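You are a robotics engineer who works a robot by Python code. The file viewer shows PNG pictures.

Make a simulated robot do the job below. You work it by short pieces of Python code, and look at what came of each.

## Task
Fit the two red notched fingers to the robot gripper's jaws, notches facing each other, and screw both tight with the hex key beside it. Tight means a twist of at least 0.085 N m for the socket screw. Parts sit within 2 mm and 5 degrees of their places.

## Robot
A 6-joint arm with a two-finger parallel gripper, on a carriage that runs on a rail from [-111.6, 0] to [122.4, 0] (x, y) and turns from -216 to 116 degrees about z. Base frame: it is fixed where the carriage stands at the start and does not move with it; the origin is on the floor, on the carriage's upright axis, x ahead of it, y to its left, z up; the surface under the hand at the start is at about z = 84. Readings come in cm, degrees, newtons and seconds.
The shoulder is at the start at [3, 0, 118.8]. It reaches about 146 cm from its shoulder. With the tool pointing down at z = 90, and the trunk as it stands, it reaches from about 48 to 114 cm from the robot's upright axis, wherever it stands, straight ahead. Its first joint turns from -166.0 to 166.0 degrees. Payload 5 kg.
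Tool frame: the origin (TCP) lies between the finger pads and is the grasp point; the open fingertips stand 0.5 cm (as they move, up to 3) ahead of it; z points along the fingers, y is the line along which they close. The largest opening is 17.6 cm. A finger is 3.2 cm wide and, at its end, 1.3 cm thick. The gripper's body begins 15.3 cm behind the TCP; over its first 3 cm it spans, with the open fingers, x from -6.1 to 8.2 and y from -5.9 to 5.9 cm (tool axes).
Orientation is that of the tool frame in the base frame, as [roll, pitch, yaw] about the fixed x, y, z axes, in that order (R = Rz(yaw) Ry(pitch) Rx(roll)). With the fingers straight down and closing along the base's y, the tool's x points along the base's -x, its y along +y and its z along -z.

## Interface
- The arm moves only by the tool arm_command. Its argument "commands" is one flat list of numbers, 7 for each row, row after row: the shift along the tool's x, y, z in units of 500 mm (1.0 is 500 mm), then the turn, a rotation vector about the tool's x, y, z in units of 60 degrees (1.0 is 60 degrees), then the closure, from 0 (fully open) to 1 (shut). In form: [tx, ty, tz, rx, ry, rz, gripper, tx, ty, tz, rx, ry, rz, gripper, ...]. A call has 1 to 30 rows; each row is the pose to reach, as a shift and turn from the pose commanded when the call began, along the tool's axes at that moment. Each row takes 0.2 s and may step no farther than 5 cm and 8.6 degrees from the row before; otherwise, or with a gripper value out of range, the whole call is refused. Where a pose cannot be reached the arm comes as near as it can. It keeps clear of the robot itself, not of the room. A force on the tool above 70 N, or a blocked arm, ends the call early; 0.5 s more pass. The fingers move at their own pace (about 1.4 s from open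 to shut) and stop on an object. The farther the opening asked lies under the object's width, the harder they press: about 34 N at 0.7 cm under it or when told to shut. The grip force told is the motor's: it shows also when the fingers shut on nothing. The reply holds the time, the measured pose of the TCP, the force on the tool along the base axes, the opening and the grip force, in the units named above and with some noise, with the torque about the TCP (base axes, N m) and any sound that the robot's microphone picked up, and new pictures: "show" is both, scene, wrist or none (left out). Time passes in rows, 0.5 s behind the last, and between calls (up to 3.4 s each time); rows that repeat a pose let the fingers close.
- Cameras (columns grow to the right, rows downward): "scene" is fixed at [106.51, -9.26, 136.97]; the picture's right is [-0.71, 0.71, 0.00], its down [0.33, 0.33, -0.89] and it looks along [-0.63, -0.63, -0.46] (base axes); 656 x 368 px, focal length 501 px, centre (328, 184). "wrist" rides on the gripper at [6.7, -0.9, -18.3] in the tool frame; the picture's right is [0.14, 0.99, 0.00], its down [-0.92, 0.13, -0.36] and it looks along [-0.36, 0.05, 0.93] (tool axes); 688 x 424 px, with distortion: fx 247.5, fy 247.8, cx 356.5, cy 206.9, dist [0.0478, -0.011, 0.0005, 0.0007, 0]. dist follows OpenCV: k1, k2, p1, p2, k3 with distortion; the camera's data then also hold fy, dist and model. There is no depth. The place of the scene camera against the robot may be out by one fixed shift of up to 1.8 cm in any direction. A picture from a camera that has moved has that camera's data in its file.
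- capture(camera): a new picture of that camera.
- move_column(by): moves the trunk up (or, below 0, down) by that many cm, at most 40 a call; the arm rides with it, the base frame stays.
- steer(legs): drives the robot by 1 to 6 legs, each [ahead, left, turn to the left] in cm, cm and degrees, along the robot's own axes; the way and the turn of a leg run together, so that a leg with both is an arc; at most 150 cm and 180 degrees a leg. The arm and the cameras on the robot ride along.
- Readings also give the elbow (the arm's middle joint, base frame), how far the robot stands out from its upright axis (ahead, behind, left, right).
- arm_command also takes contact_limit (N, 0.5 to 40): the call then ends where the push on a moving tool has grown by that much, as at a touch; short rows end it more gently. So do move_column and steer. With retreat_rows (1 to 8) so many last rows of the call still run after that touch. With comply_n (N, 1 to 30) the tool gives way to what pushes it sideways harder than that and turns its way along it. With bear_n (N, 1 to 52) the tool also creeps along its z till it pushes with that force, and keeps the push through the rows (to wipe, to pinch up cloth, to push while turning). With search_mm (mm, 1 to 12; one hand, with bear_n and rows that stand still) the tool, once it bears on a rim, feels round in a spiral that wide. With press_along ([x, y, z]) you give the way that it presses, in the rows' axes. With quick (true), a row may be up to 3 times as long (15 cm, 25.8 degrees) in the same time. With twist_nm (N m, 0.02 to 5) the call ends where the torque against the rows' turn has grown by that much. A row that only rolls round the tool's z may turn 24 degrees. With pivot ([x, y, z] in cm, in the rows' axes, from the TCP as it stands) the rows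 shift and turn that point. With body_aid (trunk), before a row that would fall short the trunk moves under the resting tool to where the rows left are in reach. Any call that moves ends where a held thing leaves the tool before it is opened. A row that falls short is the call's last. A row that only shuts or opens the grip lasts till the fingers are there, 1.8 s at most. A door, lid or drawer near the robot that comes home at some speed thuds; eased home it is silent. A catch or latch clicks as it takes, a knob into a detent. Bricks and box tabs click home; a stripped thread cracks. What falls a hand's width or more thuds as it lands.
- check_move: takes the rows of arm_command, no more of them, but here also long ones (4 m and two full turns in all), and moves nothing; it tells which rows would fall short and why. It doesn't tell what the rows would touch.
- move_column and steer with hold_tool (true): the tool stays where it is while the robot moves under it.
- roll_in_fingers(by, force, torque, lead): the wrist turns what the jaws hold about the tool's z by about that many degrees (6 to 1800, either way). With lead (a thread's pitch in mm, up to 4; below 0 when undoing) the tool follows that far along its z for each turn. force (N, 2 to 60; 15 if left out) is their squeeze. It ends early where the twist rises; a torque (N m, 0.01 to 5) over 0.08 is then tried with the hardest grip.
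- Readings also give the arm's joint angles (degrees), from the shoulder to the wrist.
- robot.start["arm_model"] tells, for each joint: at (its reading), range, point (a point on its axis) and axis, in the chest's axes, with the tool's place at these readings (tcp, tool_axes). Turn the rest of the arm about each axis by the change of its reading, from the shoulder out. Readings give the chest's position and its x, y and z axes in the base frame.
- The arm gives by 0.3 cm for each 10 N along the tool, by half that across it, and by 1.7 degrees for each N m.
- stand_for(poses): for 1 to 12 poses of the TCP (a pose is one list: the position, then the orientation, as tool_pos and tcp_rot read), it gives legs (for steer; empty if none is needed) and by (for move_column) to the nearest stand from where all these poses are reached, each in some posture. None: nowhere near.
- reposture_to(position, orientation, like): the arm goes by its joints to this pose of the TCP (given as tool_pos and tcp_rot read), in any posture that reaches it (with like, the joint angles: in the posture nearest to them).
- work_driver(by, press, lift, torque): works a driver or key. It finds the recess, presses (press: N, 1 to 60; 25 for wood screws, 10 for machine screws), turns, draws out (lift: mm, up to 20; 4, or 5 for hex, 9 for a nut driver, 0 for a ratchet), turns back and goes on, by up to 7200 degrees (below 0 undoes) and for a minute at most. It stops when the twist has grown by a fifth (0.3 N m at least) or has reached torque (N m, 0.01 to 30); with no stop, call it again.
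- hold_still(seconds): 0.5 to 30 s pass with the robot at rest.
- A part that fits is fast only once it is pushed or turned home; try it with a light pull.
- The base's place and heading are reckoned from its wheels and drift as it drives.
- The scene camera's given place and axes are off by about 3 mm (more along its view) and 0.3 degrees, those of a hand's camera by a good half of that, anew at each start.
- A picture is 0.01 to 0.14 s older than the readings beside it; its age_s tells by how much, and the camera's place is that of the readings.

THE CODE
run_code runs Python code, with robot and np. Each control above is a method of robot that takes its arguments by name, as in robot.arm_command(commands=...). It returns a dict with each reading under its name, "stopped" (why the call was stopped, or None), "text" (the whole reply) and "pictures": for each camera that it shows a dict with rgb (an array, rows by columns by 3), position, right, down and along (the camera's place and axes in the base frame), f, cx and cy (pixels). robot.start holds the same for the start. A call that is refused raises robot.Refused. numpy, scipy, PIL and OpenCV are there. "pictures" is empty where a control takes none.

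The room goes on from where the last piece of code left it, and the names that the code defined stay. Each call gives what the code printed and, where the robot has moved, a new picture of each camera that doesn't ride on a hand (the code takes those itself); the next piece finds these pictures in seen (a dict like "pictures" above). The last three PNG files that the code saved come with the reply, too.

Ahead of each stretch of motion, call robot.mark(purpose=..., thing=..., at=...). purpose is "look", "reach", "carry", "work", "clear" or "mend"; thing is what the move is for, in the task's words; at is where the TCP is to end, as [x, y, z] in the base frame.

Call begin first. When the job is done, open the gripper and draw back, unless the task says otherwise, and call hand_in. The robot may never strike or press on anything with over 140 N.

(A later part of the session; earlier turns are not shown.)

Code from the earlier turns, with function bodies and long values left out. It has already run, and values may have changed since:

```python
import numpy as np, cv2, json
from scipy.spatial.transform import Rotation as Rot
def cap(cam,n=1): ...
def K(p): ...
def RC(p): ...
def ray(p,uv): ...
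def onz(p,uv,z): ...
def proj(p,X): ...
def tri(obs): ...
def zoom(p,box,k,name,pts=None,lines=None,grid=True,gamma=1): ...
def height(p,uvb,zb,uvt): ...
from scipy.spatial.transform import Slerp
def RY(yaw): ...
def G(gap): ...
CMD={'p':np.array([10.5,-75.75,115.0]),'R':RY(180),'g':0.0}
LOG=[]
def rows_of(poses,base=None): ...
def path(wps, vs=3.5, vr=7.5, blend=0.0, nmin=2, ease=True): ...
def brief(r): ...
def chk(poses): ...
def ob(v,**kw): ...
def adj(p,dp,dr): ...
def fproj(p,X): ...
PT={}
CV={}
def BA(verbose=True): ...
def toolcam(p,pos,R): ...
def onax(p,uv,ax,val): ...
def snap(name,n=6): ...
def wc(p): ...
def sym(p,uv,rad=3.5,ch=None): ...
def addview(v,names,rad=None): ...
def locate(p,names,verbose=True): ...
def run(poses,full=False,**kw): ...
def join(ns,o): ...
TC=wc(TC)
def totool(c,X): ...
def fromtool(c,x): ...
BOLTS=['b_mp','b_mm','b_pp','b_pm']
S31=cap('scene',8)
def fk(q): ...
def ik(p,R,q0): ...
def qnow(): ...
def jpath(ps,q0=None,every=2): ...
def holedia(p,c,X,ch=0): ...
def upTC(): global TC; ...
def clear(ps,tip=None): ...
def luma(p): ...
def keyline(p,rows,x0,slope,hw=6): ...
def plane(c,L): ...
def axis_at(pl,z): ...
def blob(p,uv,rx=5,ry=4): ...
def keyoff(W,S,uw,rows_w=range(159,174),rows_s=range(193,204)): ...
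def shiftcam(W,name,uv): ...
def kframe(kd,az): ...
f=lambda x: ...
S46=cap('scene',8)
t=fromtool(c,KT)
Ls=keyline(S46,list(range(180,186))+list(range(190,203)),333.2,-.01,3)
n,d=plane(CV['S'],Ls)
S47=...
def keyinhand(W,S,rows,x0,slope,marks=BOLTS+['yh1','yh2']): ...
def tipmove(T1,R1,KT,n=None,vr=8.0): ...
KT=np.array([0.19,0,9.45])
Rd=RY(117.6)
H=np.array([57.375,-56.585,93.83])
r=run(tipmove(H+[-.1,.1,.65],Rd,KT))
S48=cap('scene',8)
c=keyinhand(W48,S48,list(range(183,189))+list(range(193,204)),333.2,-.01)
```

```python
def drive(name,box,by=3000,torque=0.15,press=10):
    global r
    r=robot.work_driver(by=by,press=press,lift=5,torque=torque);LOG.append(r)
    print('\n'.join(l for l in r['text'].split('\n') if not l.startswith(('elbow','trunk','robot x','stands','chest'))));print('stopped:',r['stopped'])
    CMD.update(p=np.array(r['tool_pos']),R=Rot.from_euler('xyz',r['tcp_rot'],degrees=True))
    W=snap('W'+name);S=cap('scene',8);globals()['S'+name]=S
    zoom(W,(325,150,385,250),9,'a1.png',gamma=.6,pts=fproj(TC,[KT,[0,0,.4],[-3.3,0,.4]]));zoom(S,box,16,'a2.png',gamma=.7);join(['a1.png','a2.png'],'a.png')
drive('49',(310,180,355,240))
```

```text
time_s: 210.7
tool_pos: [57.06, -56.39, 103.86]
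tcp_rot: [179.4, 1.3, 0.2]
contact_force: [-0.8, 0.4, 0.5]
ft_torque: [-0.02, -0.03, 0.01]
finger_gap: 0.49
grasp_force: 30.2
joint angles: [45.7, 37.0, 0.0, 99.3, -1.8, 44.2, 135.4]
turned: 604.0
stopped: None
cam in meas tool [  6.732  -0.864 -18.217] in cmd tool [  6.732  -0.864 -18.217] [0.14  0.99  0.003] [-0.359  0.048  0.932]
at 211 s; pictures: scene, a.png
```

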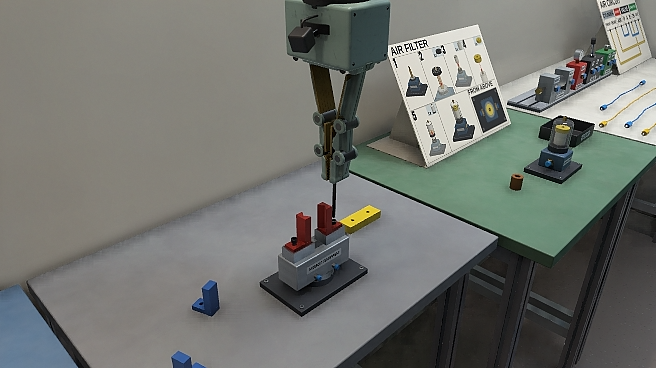

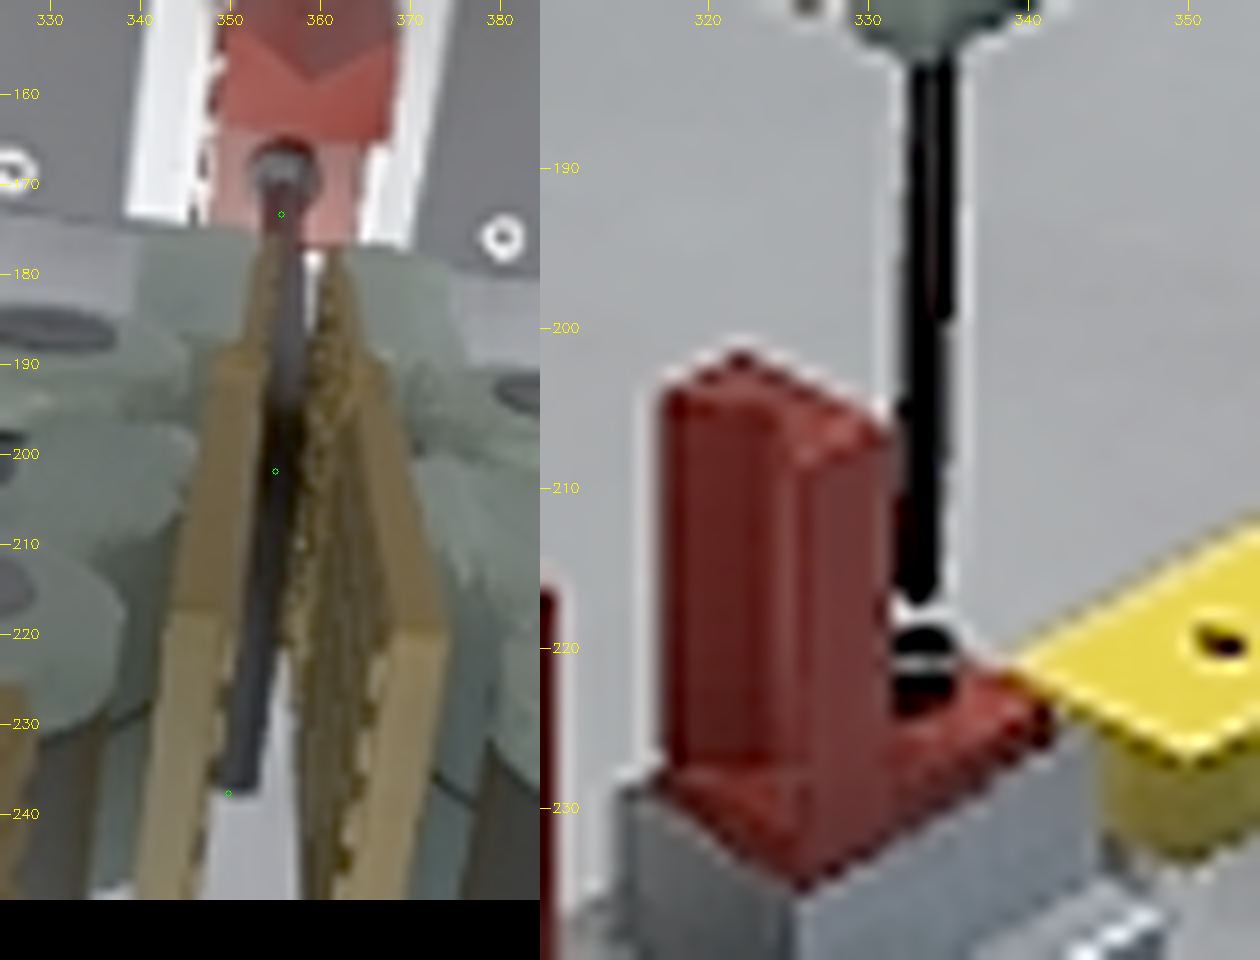

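```python
def reset(H,dyaw,name,x0,rows,h=.65):
    global r
    yaw=CMD['R'].as_euler('xyz',degrees=True)[2]
    r=run(tipmove(H+[-.15,.1,h],RY(yaw+dyaw),KT))
    W=snap('W'+name);S=cap('scene',8);globals()['S'+name]=S
    c=keyinhand(W,S,rows,x0,-.01);e=fromtool(c,KT)-H;print('tip-head',e);return e
H=np.array([57.375,-56.585,93.66])
e=reset(H,120,'50',332.5,list(range(184,190))+list(range(195,204)))
if np.linalg.norm(e[:2])<.15 and .3<e[2]<1: drive('51',(310,180,355,240))
```

```text
{'stopped': None, 'time_s': 214.2, 'tool_pos': [57.33, -56.48, 103.82], 'tcp_rot': [179.8, -0.1, 120.2], 'contact_force': [-0.3, 0.3, 0.6], 'ft_torque': [-0.07, -0.03, 0.02], 'finger_gap': 0.49, 'grasp_force': 30.3, 'joint angles': [46.3, 37.1, 0.0, 99.2, 0.3, 43.9, 13.3]}
 meas-cmd [0.009 0.169 0.06 ] [ 0.187 -0.123 -0.   ]
cam in meas tool [  6.432  -0.874 -18.302] in cmd tool [  6.542  -0.844 -18.37 ] [ 0.138  0.99  -0.004] [-0.357  0.053  0.933]
skip b_mp [0.418 0.351] 0.43725490881971596
skip b_pp [0.541 0.372] 0.4651594468928001
loc [-0.103  0.056  0.124 -0.096 -0.069  0.423] res 1.8336532983521465
 line rms 0.05 w 2.93
n.ex -0.9656144560945884 key x at z=3,9.45: [np.float64(0.3219822151191605), np.float64(0.5085271404157086)] tcp [ 57.506 -56.829 103.773] tip [ 57.449 -56.632  94.324]
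tip-head [ 0.074 -0.047  0.664]
time_s: 247.1
tool_pos: [57.21, -56.5, 102.71]
tcp_rot: [-179.9, 2.1, 39.8]
contact_force: [0.0, -0.2, -0.1]
ft_torque: [0.03, -0.03, -0.01]
finger_gap: 0.49
grasp_force: 30.9
joint angles: [45.3, 37.6, 0.0, 99.5, -3.0, 43.3, 97.1]
turned: 196.0
stopped: the twist has grown
stopped: the twist has grown
cam in meas tool [  6.617  -0.695 -18.244] in cmd tool [  6.617  -0.695 -18.244] [0.139 0.99  0.001] [-0.358  0.049  0.933]
at 247 s; pictures: scene, a.png
```

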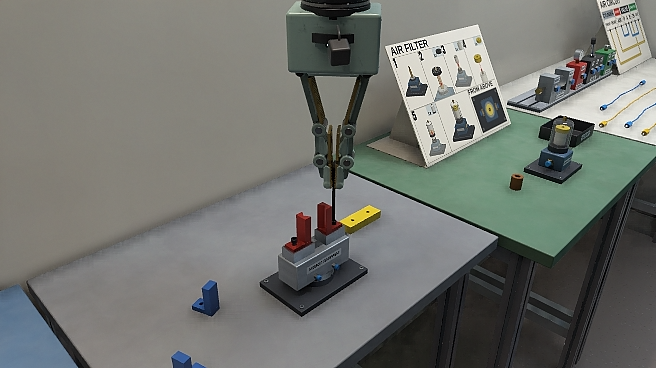

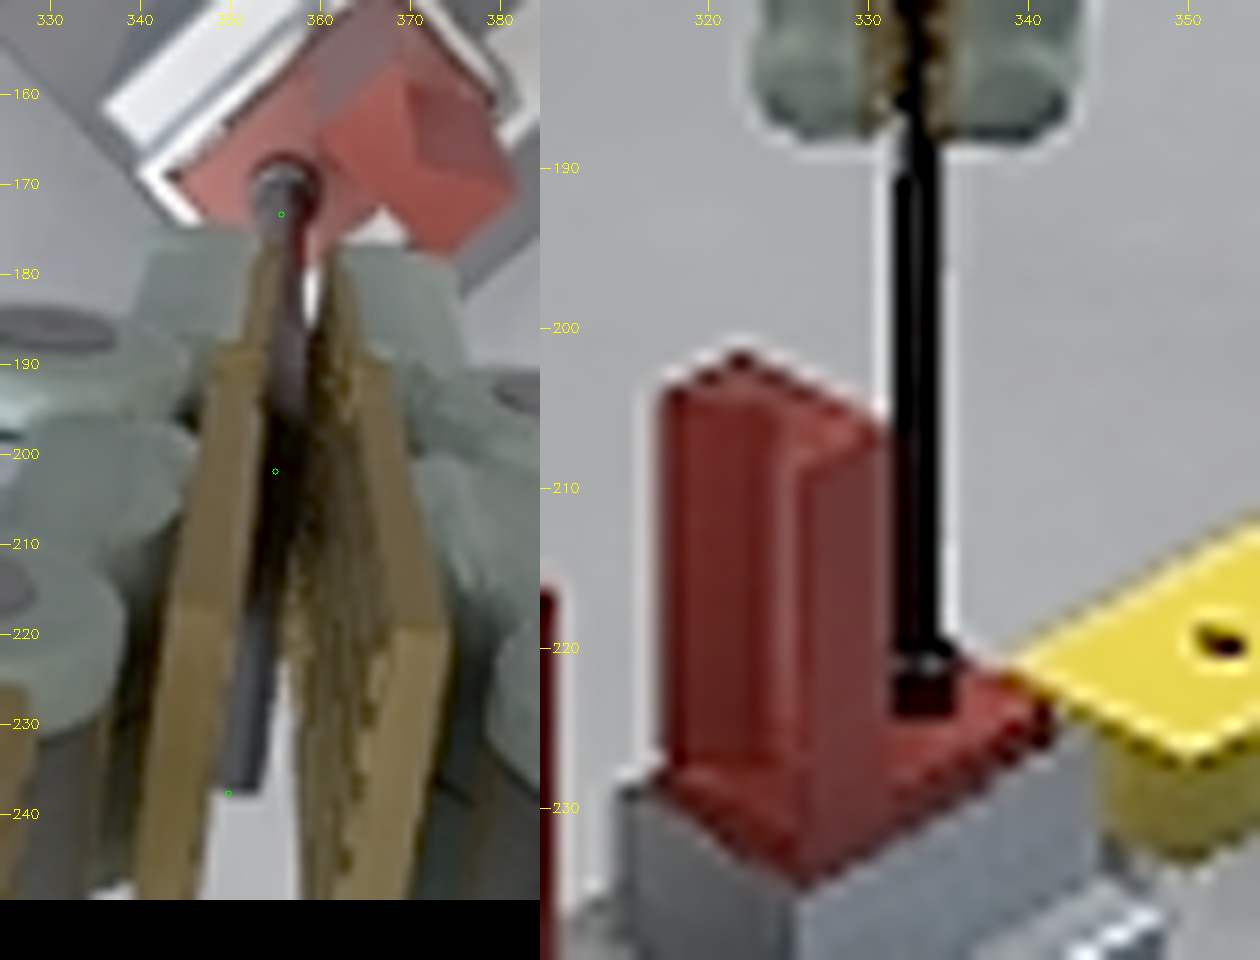

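```python
def snug(maxdeg=24,step=1.5,tw=0.15):
    global r
    T=CMD['p']+CMD['R'].apply(KT);R0=CMD['R'];ps=[]
    for a_ in np.arange(step,maxdeg+.01,step):
        R=Rot.from_euler('z',-a_,degrees=True)*R0;ps.append((T+[0,0,-.06]-R.apply(KT),R,1.0))
    r=robot.arm_command(commands=rows_of(ps),twist_nm=tw);LOG.append(r)
    print('\n'.join(l for l in r['text'].split('\n') if not l.startswith(('elbow','trunk','robot x','stands','chest'))))
    CMD.update(p=np.array(r['tool_pos']),R=Rot.from_euler('xyz',r['tcp_rot'],degrees=True))
    print('turned',(CMD['R']*R0.inv()).as_rotvec(degrees=True))
KT=np.array([0.25,0,9.45])
snug()
```

```text
time_s: 248.8
tool_pos: [57.28, -56.52, 102.83]
tcp_rot: [180.0, 2.3, 31.9]
contact_force: [-1.0, 1.1, 0.0]
ft_torque: [0.0, 0.01, 0.07]
finger_gap: 0.49
grasp_force: 30.9
joint angles: [45.2, 37.7, 0.0, 99.4, -3.2, 43.5, 105.3]
joints allow a turn about the tool's z of: [60.0, -270.0]
stopped in row 7: the torque grew by the amount asked; the commanded pose is now the measured one
turned [-0.198  0.104 -7.896]
at 249 s; pictures: scene
```

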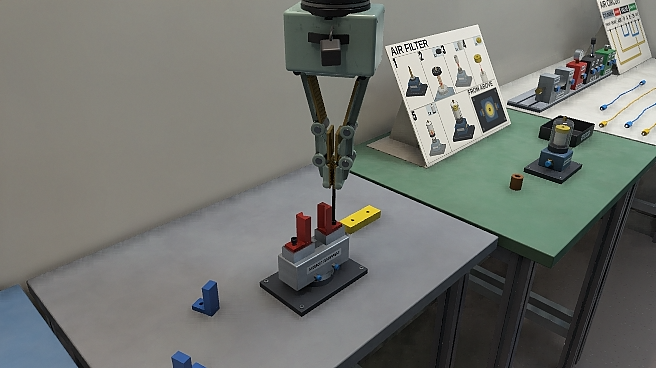

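```python
HA=np.array([65.75,-56.555,94.12]);Rd=RY(135)
pD=HA-Rd.apply(KT)-[.12,-.1,0]
robot.mark(purpose='carry',thing='hex key',at=list(map(float,pD+[0,0,.8])))
T=CMD['p']+CMD['R'].apply(KT);R1=Rot.from_euler('z',3,degrees=True)*CMD['R']
p1=T-R1.apply(KT)
r=run([(p1+[0,0,d],R1,1.0) for d in(.03,.3,.8,1.6)],contact_limit=12)
assert r['stopped'] is None
sl=Slerp([0,1],Rot.concatenate([R1,Rd]))
ps=path([(np.r_[p1[:2],107.8],sl(.25),1.0),(np.r_[(p1[:2]+pD[:2])/2,108.6],sl(.5),1.0),(np.r_[pD[:2],107.9],sl(.8),1.0),(pD+[0,0,1.2],Rd,1.0)],vs=1.8,vr=7.5,blend=.8)+[(pD+[0,0,.9],Rd,1.0)]
print(np.round([p+R.apply(KT) for p,R,g in ps],1))
r=run(ps)
snap('W52');S52=cap('scene',8)
zoom(W52,(290,90,420,220),7,'a1.png',gamma=.7);zoom(S52,(275,190,350,260),13,'a2.png',gamma=.7);join(['a1.png','a2.png'],'a.png')
zoom(W52,(335,150,380,195),18,'b1.png',gamma=.6,pts=fproj(TC,[KT]));zoom(S52,(320,205,350,235),27,'b2.png',gamma=.6);join(['b1.png','b2.png'],'b.png')
```

```text
{'stopped': None, 'time_s': 250.2, 'tool_pos': [57.11, -56.52, 104.25], 'tcp_rot': [-179.6, 2.4, 34.6], 'contact_force': [-0.2, -0.5, -0.7], 'ft_torque': [0.01, 0.01, -0.01], 'finger_gap': 0.49, 'grasp_force': 30.8, 'joint angles': [45.2, 36.9, 0.0, 98.7, -3.1, 45.2, 102.6]}
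 meas-cmd [-0.166 -0.006 -0.18 ] [ 0.271  0.31  -0.316]
[[ 57.2 -56.6  95.3]
 [ 57.2 -56.6  96. ]
 [ 57.2 -56.6  96.9]
 [ 57.3 -56.5  97.8]
 [ 57.9 -56.5  98.4]
 [ 59.  -56.5  98.7]
 [ 60.2 -56.5  98.9]
 [ 61.4 -56.5  99.1]
 [ 62.5 -56.5  99. ]
 [ 63.5 -56.5  98.8]
 [ 64.5 -56.5  98.7]
 [ 65.3 -56.5  98.4]
 [ 65.7 -56.5  97.6]
 [ 65.6 -56.5  96.5]
 [ 65.6 -56.5  95.7]
 [ 65.6 -56.5  95.3]
 [ 65.6 -56.5  95. ]]
{'stopped': None, 'time_s': 254.0, 'tool_pos': [65.79, -56.67, 104.42], 'tcp_rot': [179.9, -0.2, 134.3], 'contact_force': [1.2, -0.2, -0.1], 'ft_torque': [0.03, 0.03, 0.01], 'finger_gap': 0.49, 'grasp_force': 30.9, 'joint angles': [42.1, 41.0, 0.0, 89.5, 0.1, 49.7, 3.5]}
 meas-cmd [-0.017 -0.038 -0.05 ] [ 0.213  0.069 -0.7  ]
cam in meas tool [  6.531  -0.853 -18.259] in cmd tool [  6.462  -0.845 -18.23 ] [ 0.128  0.992 -0.001] [-0.358  0.047  0.933]
at 254 s; pictures: scene, a.png, b.png
```

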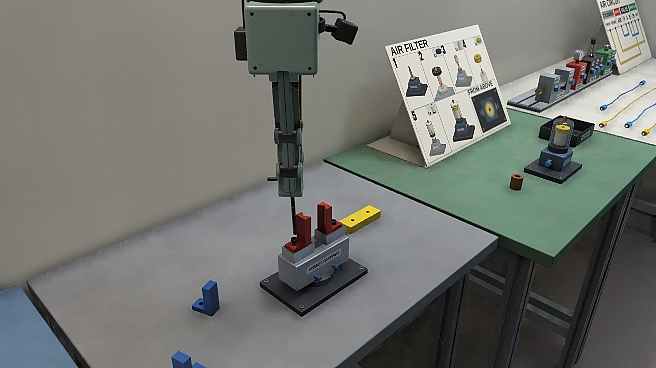

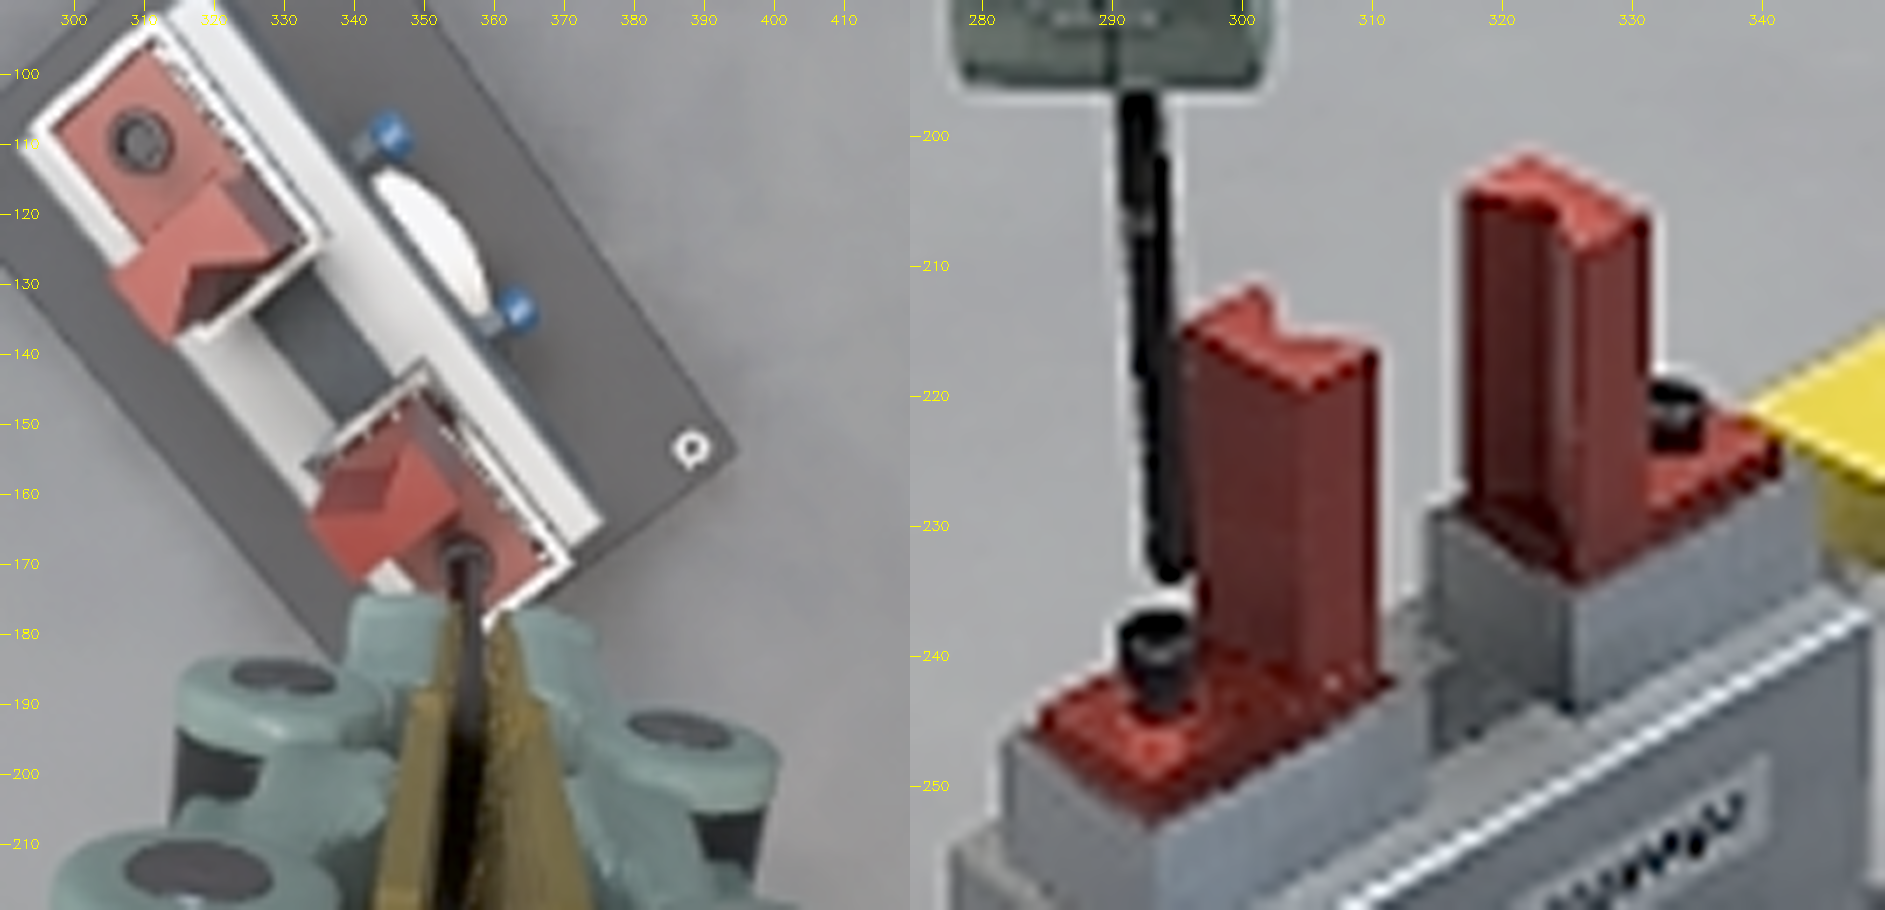

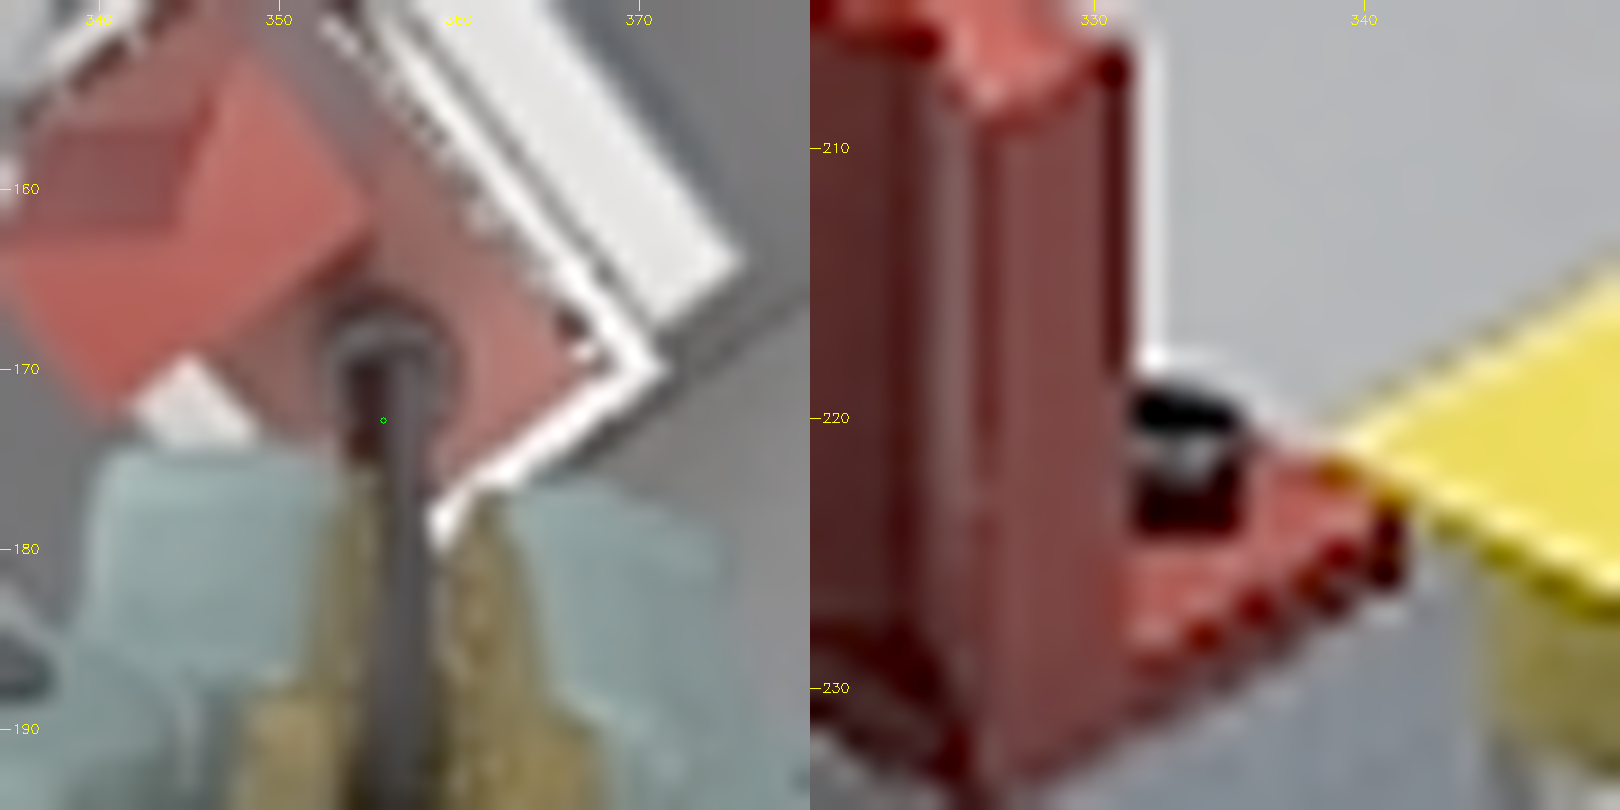

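```python
c=keyinhand(W52,S52,list(range(198,205))+list(range(209,214)),292,.06,['b_mp','b_mm','b_pp','yh1','yh2','B1hole'])
o,d=ray(CV['S'],(294.5,233.6));T0=fromtool(c,[0,0,0]);ey=fromtool(c,[0,1,0])-T0;X=o+d*((T0-o)@ey)/(d@ey);print('tip by scene',totool(c,X),X-HA)
print('dot',totool(c,(lambda o,d:o+d*((T0-o)@ey)/(d@ey))(*ray(CV['S'],(292.4,206.6)))))
print('B head',tri([(c,(309.7,109.7)),(CV['S'],(332.9,220.1))]),PT['RBhole'],PT['hB'])
print('A head',onz(c,(356.1,170.6),HA[2]))
```

```text
skip B1hole [-0.331  1.128] 0.6106366173979921
loc [-0.044 -0.05   0.051 -0.015 -0.002  0.06 ] res 0.08404205512256624
 line rms 0.04 w 3.5
n.ex -0.9941481109123753 key x at z=3,9.45: [np.float64(0.2374481801679399), np.float64(0.42742933715900266)] tcp [ 65.946 -56.791 104.374] tip [ 65.764 -56.594  94.924]
tip by scene [0.432 0.    9.518] [-0.113  0.091  0.736]
dot [0.244 0.    4.884]
B head (array([ 57.4  , -56.499,  93.635]), [array([-0. ,  0.1]), array([0.1, 0. ])]) [ 57.4   -56.586  92.966] [ 57.372 -56.577  92.201]
A head [ 65.729 -56.519  94.12 ]
at 254 s; pictures: none, as the robot has not moved
```

```python
KT=np.array([0.43,0,9.5])
robot.mark(purpose='work',thing='first socket screw, with the hex key',at=list(map(float,CMD['p']+[0,0,-1.7])))
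r=run([(CMD['p']+[.05,-.045,-.1],Rd,1.0)])
snap('W53');S53=cap('scene',8);MA=['b_mp','b_mm','b_pp','yh1','yh2']
c=keyinhand(W53,S53,list(range(199,205))+list(range(209,214)),292,.06,MA);e=fromtool(c,KT)-HA;print(e)
if np.linalg.norm(e[:2])<.15 and .3<e[2]<1: drive('54',(272,195,317,255),press=9)
```

```text
{'stopped': None, 'time_s': 254.6, 'tool_pos': [65.91, -56.82, 104.25], 'tcp_rot': [179.9, -0.2, 134.3], 'contact_force': [-0.2, -0.8, -0.8], 'ft_torque': [0.03, 0.0, 0.02], 'finger_gap': 0.49, 'grasp_force': 30.7, 'joint angles': [42.1, 41.1, 0.0, 89.5, 0.1, 49.6, 3.5]}
 meas-cmd [ 0.053 -0.143 -0.12 ] [ 0.213  0.069 -0.7  ]
cam in meas tool [  6.686  -0.869 -18.188] in cmd tool [  6.494  -0.884 -18.09 ] [ 0.124  0.992 -0.002] [-0.358  0.046  0.933]
loc [-0.017 -0.035 -0.049  0.016  0.07  -0.088] res 0.23599397331409477
 line rms 0.05 w 3.43
n.ex -0.993859209795491 key x at z=3,9.45: [np.float64(0.2190344927182207), np.float64(0.42043923179960774)] tcp [ 65.942 -56.818 104.234] tip [ 65.638 -56.485  94.735]
[-0.112  0.07   0.615]
time_s: 309.1
tool_pos: [65.58, -56.46, 103.88]
tcp_rot: [-179.9, 2.8, -0.8]
contact_force: [0.1, -1.5, 0.9]
ft_torque: [0.0, 0.01, 0.02]
finger_gap: 0.49
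grasp_force: 30.5
joint angles: [41.4, 41.9, 0.0, 88.3, -2.1, 52.0, 140.9]
turned: 554.0
stopped: None
cam in meas tool [  6.815  -0.859 -18.263] in cmd tool [  6.815  -0.859 -18.263] [ 0.136  0.991 -0.   ] [-0.358  0.05   0.932]
at 309 s; pictures: scene, a.png
```

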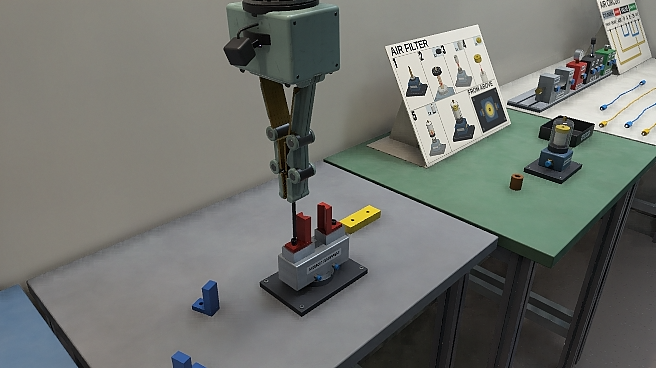

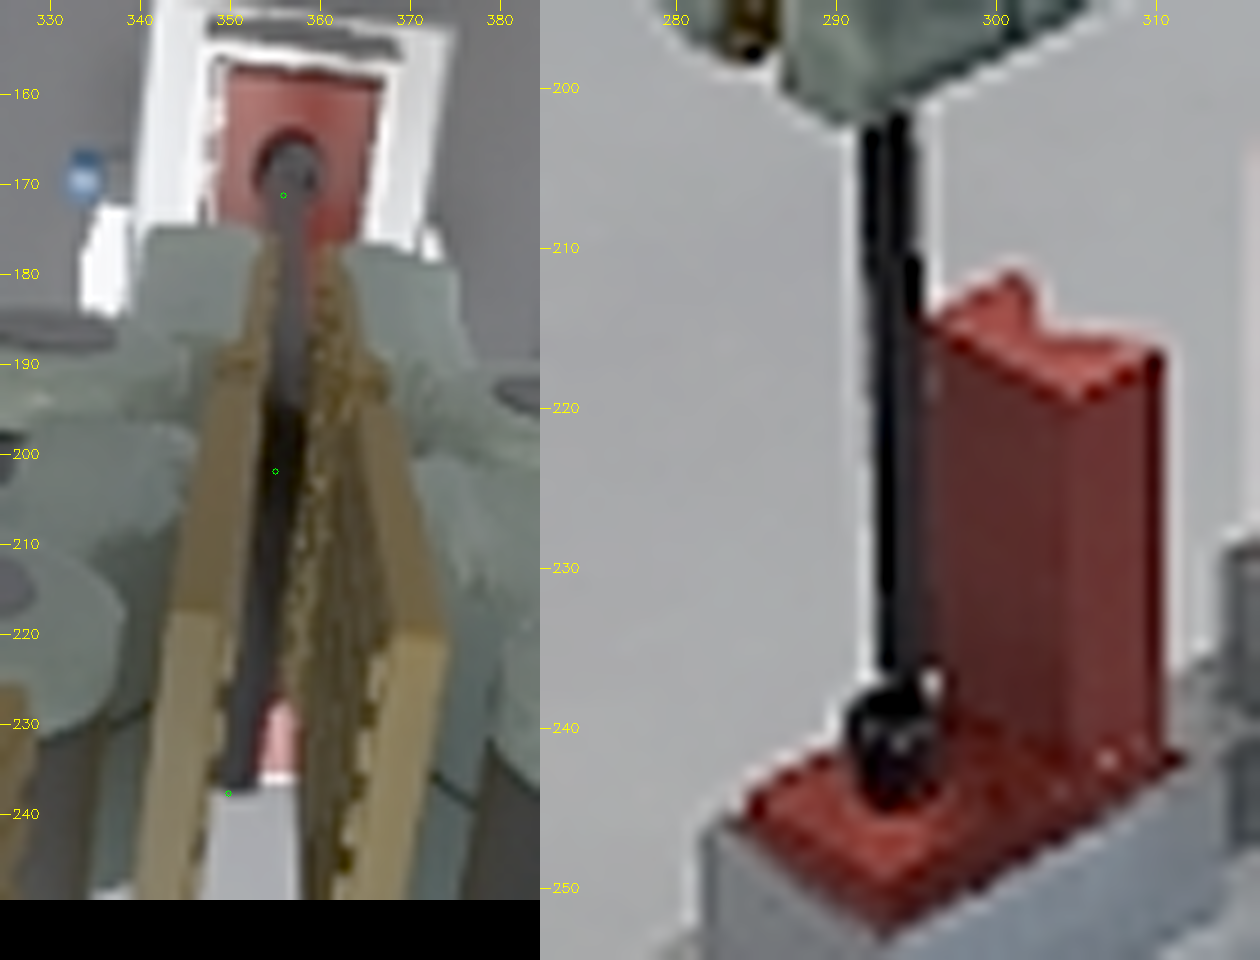

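```python
def reset(H,dyaw,name,x0,slope,rows,marks,h=.65,bias=(-.1,.1)):
    global r,KT
    yaw=CMD['R'].as_euler('xyz',degrees=True)[2]
    r=run(tipmove(H+[bias[0],bias[1],h],RY(yaw+dyaw),KT))
    W=snap('W'+name);S=cap('scene',8);globals()['S'+name]=S
    c=keyinhand(W,S,rows,x0,slope,marks);e=fromtool(c,KT)-H;print('tip-head',e)
    zoom(W,(335,150,380,195),18,'b1.png',gamma=.6,pts=fproj(TC,[KT]));zoom(S,(272,195,317,255),14,'b2.png',gamma=.7,pts=fproj(CV['S'],[fromtool(c,KT),H]));join(['b1.png','b2.png'],'b.png')
    return e
H=np.array([65.76,-56.555,93.9])
e=reset(H,179.5,'55',292.4,.06,list(range(202,207))+list(range(211,214)),BOLTS+['B2hole'])
```

```text
{'stopped': None, 'time_s': 314.0, 'tool_pos': [66.08, -56.41, 104.0], 'tcp_rot': [-179.9, 0.0, 178.5], 'contact_force': [-0.3, -0.4, 0.4], 'ft_torque': [-0.01, -0.01, -0.03], 'finger_gap': 0.49, 'grasp_force': 30.9, 'joint angles': [41.8, 41.2, 0.0, 89.7, 0.0, 49.2, -40.5]}
 meas-cmd [-0.01   0.055 -0.05 ] [-0.1    0.002 -0.2  ]
cam in meas tool [  6.745  -1.079 -18.338] in cmd tool [  6.76   -0.969 -18.29 ] [ 0.136  0.991 -0.   ] [-0.359  0.049  0.932]
skip b_mp [ 0.464 -0.918] 0.3866562926466956
skip B2hole [0.115 0.413] 0.5840481580714727
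loc [-0.013  0.09   0.051 -0.06   0.023 -0.101] res 0.10598206891143036
 line rms 0.03 w 3.2
n.ex -0.7845332537286633 key x at z=3,9.45: [np.float64(0.180732842205151), np.float64(0.4334072138812223)] tcp [ 66.149 -56.511 104.075] tip [ 65.726 -56.503  94.574]
tip-head [-0.034  0.052  0.674]
at 314 s; pictures: scene, b.png
```

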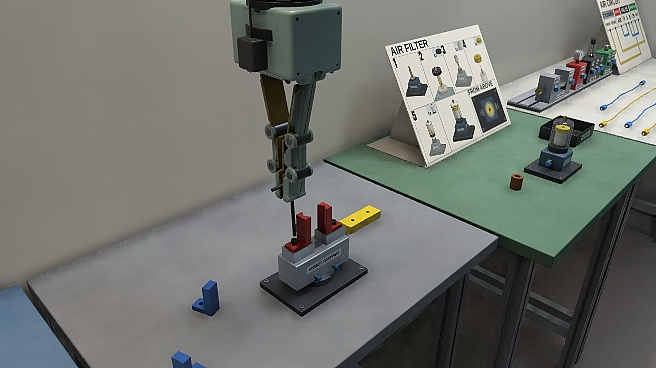

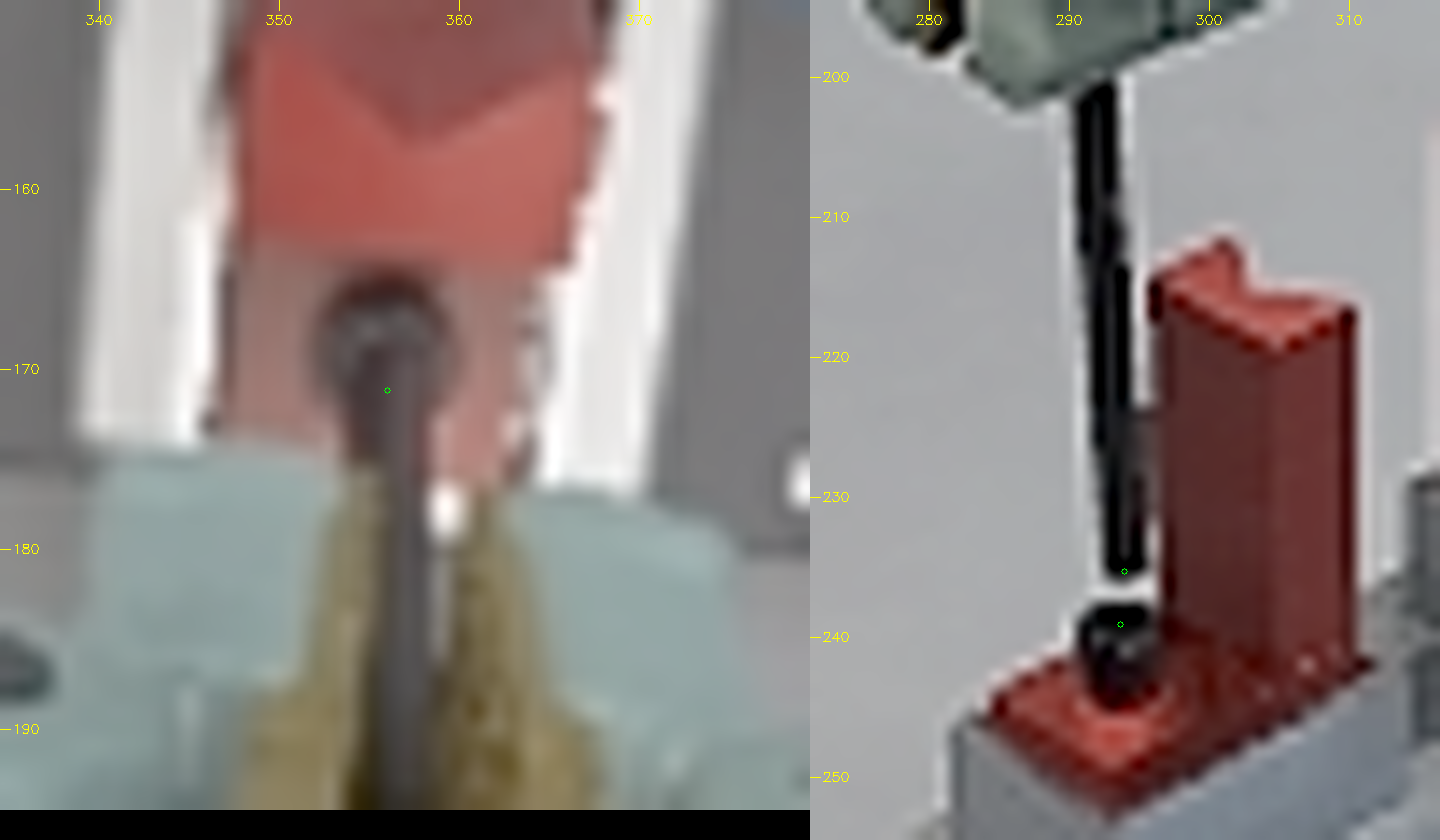

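```python
drive('56',(272,195,317,255),press=9)
```

```text
time_s: 364.8
tool_pos: [65.63, -56.62, 103.59]
tcp_rot: [-179.8, 3.0, 3.8]
contact_force: [-0.2, 0.1, -0.7]
ft_torque: [-0.05, -0.01, 0.02]
finger_gap: 0.49
grasp_force: 30.4
joint angles: [41.3, 42.1, 0.0, 88.2, -2.4, 51.9, 136.3]
turned: 435.0
stopped: None
cam in meas tool [  6.693  -1.08  -18.342] in cmd tool [  6.693  -1.08  -18.342] [0.141 0.99  0.002] [-0.359  0.049  0.932]
at 365 s; pictures: scene, a.png
```

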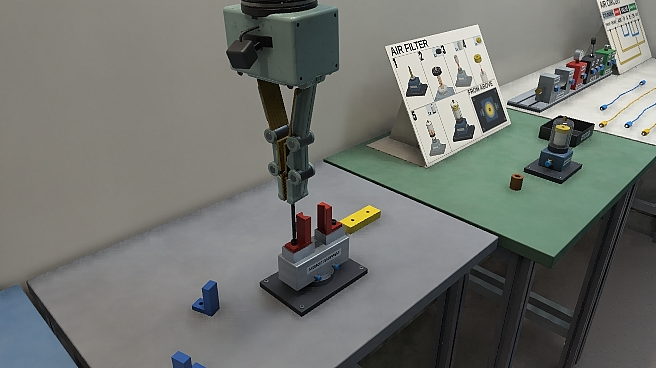

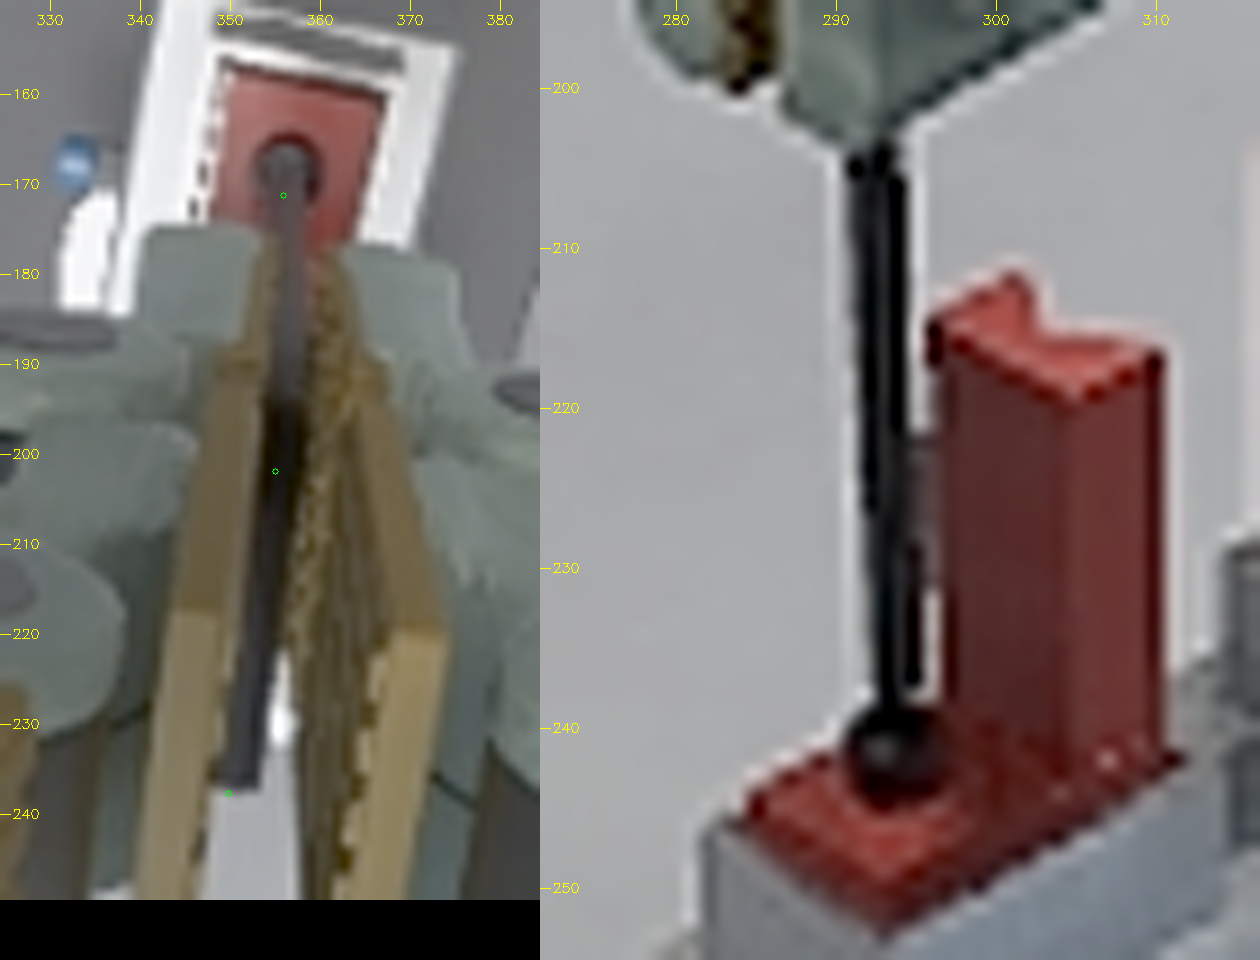

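```python
H=np.array([65.76,-56.555,93.77])
e=reset(H,120,'57',292.2,.06,list(range(202,207))+list(range(211,214)),['b_mp','b_mm','b_pp','yh1','yh2'])
if np.linalg.norm(e[:2])<.15 and .3<e[2]<1: drive('58',(272,195,317,255),press=10)
```

```text
{'stopped': None, 'time_s': 368.4, 'tool_pos': [65.74, -56.83, 103.97], 'tcp_rot': [179.5, -0.1, 123.7], 'contact_force': [-0.3, -0.2, 0.2], 'ft_torque': [0.03, -0.01, 0.02], 'finger_gap': 0.49, 'grasp_force': 30.4, 'joint angles': [42.2, 41.2, 0.0, 89.7, 0.6, 49.1, 13.7]}
 meas-cmd [-0.159 -0.018  0.05 ] [ 0.361 -0.36  -0.1  ]
cam in meas tool [  6.522  -0.669 -18.225] in cmd tool [  6.565  -0.959 -18.28 ] [ 0.135  0.991 -0.007] [-0.358  0.056  0.932]
loc [-0.051 -0.058 -0.03   0.046 -0.009 -0.098] res 0.11997915761418199
 line rms 0.06 w 3.47
n.ex -0.9581469368976215 key x at z=3,9.45: [np.float64(0.30002633550252306), np.float64(0.4957649249685767)] tcp [ 65.97  -56.859 103.957] tip [ 65.77  -56.453  94.458]
tip-head [0.01  0.102 0.688]
time_s: 423.5
tool_pos: [65.47, -56.52, 103.27]
tcp_rot: [-179.9, 2.9, 3.9]
contact_force: [0.0, 1.0, 0.7]
ft_torque: [-0.02, 0.01, -0.01]
finger_gap: 0.49
grasp_force: 30.5
joint angles: [41.3, 42.1, 0.0, 88.7, -2.6, 51.3, 136.5]
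turned: 111.0
stopped: None
cam in meas tool [  6.872  -0.854 -18.4  ] in cmd tool [  6.872  -0.854 -18.4  ] [ 0.138  0.99  -0.003] [-0.358  0.052  0.932]
at 424 s; pictures: scene, b.png, a.png
```

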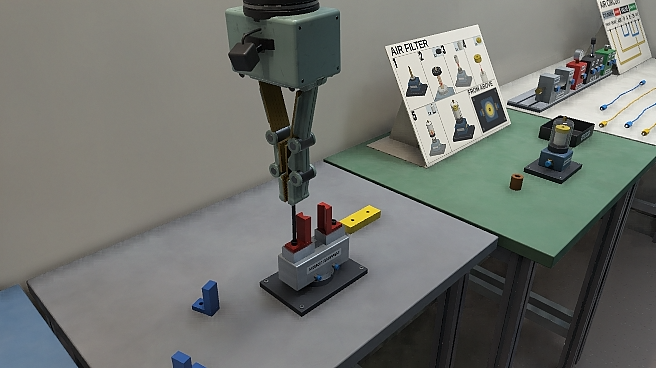

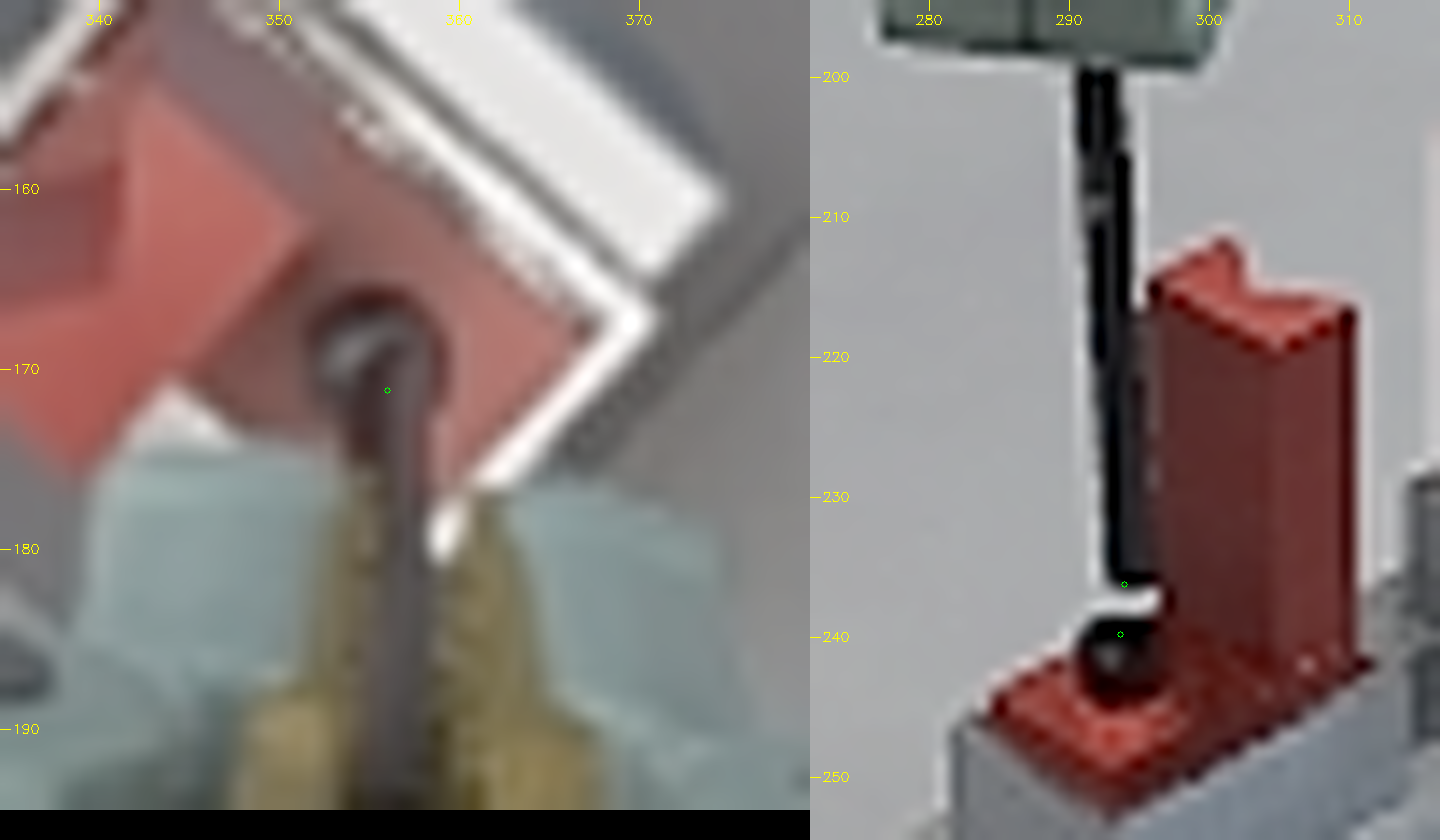

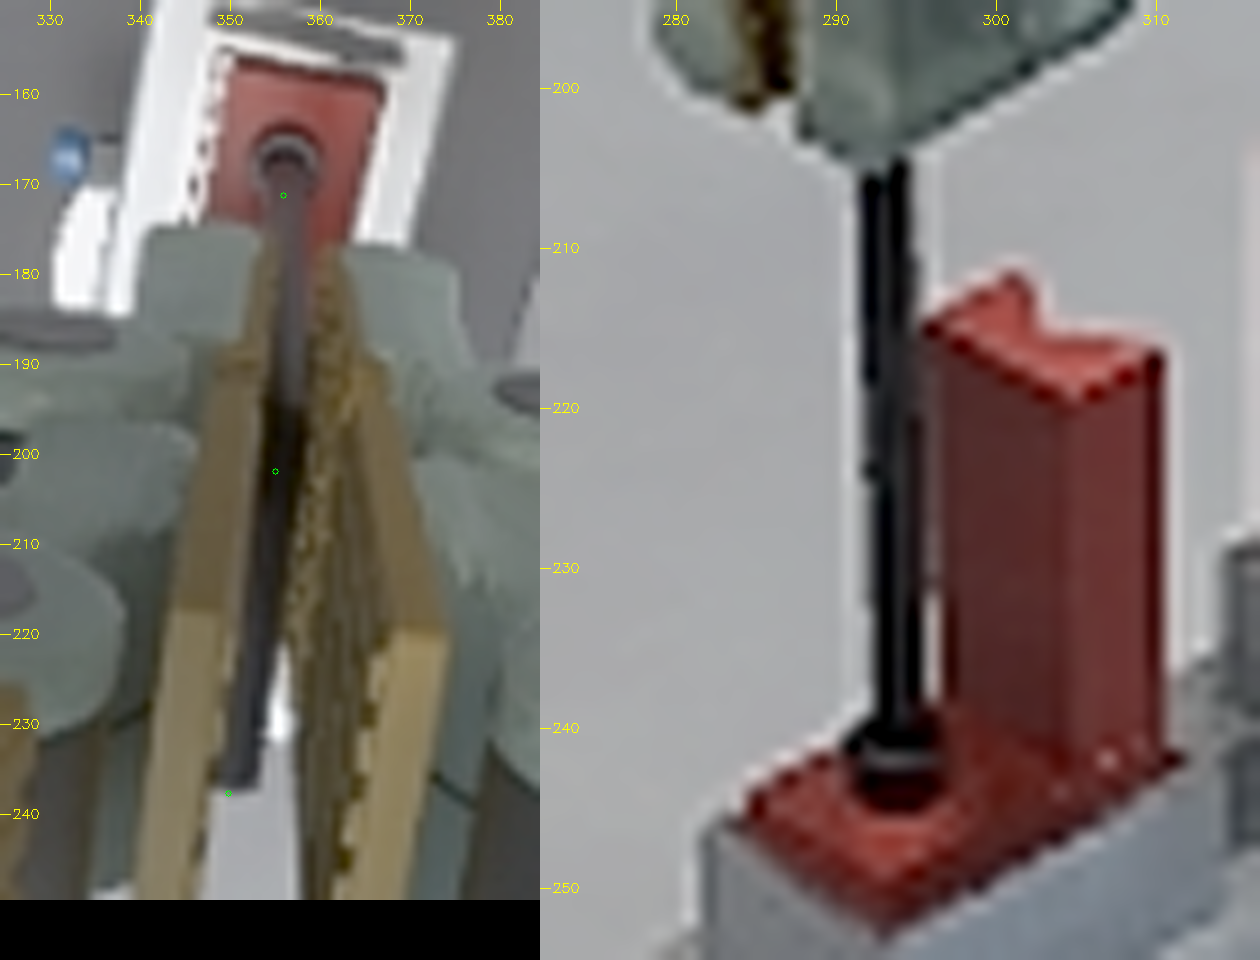

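```python
KT=np.array([0.5,0,9.5])
H=np.array([65.77,-56.555,93.68])
e=reset(H,120,'59',292.0,.06,list(range(203,208))+list(range(212,215)),['b_mp','b_mm','b_pp','yh1','yh2'],h=.55,bias=(-.1,.03))
ims=[]
for i,S in enumerate([S31,S55,S57,S59]): zoom(S,(284,230,304,252),20,f'c{i}.png',gamma=.6)
join([f'c{i}.png' for i in range(4)],'c.png')
```

```text
{'stopped': None, 'time_s': 427.2, 'tool_pos': [65.91, -56.92, 103.94], 'tcp_rot': [-179.9, -0.1, 123.9], 'contact_force': [0.2, 1.2, -1.0], 'ft_torque': [0.05, -0.06, -0.05], 'finger_gap': 0.49, 'grasp_force': 30.7, 'joint angles': [42.0, 41.5, 0.0, 89.3, -0.3, 49.3, 14.3]}
 meas-cmd [-0.039  0.02   0.21 ] [0.027 0.139 0.   ]
cam in meas tool [  6.588  -0.77  -18.097] in cmd tool [  6.595  -0.76  -18.32 ] [0.139 0.99  0.002] [-0.359  0.048  0.932]
skip yh2 [ 0.767 -0.036] 0.3022919748363062
loc [-0.098  0.017 -0.007 -0.006 -0.047  0.011] res 0.10548250958692051
 line rms 0.06 w 2.95
n.ex -0.9567596226178177 key x at z=3,9.45: [np.float64(0.30100936799552624), np.float64(0.545754337510726)] tcp [ 66.072 -57.035 103.811] tip [ 65.767 -56.636  94.311]
tip-head [-0.003 -0.081  0.631]
at 427 s; pictures: scene, b.png, c.png
```

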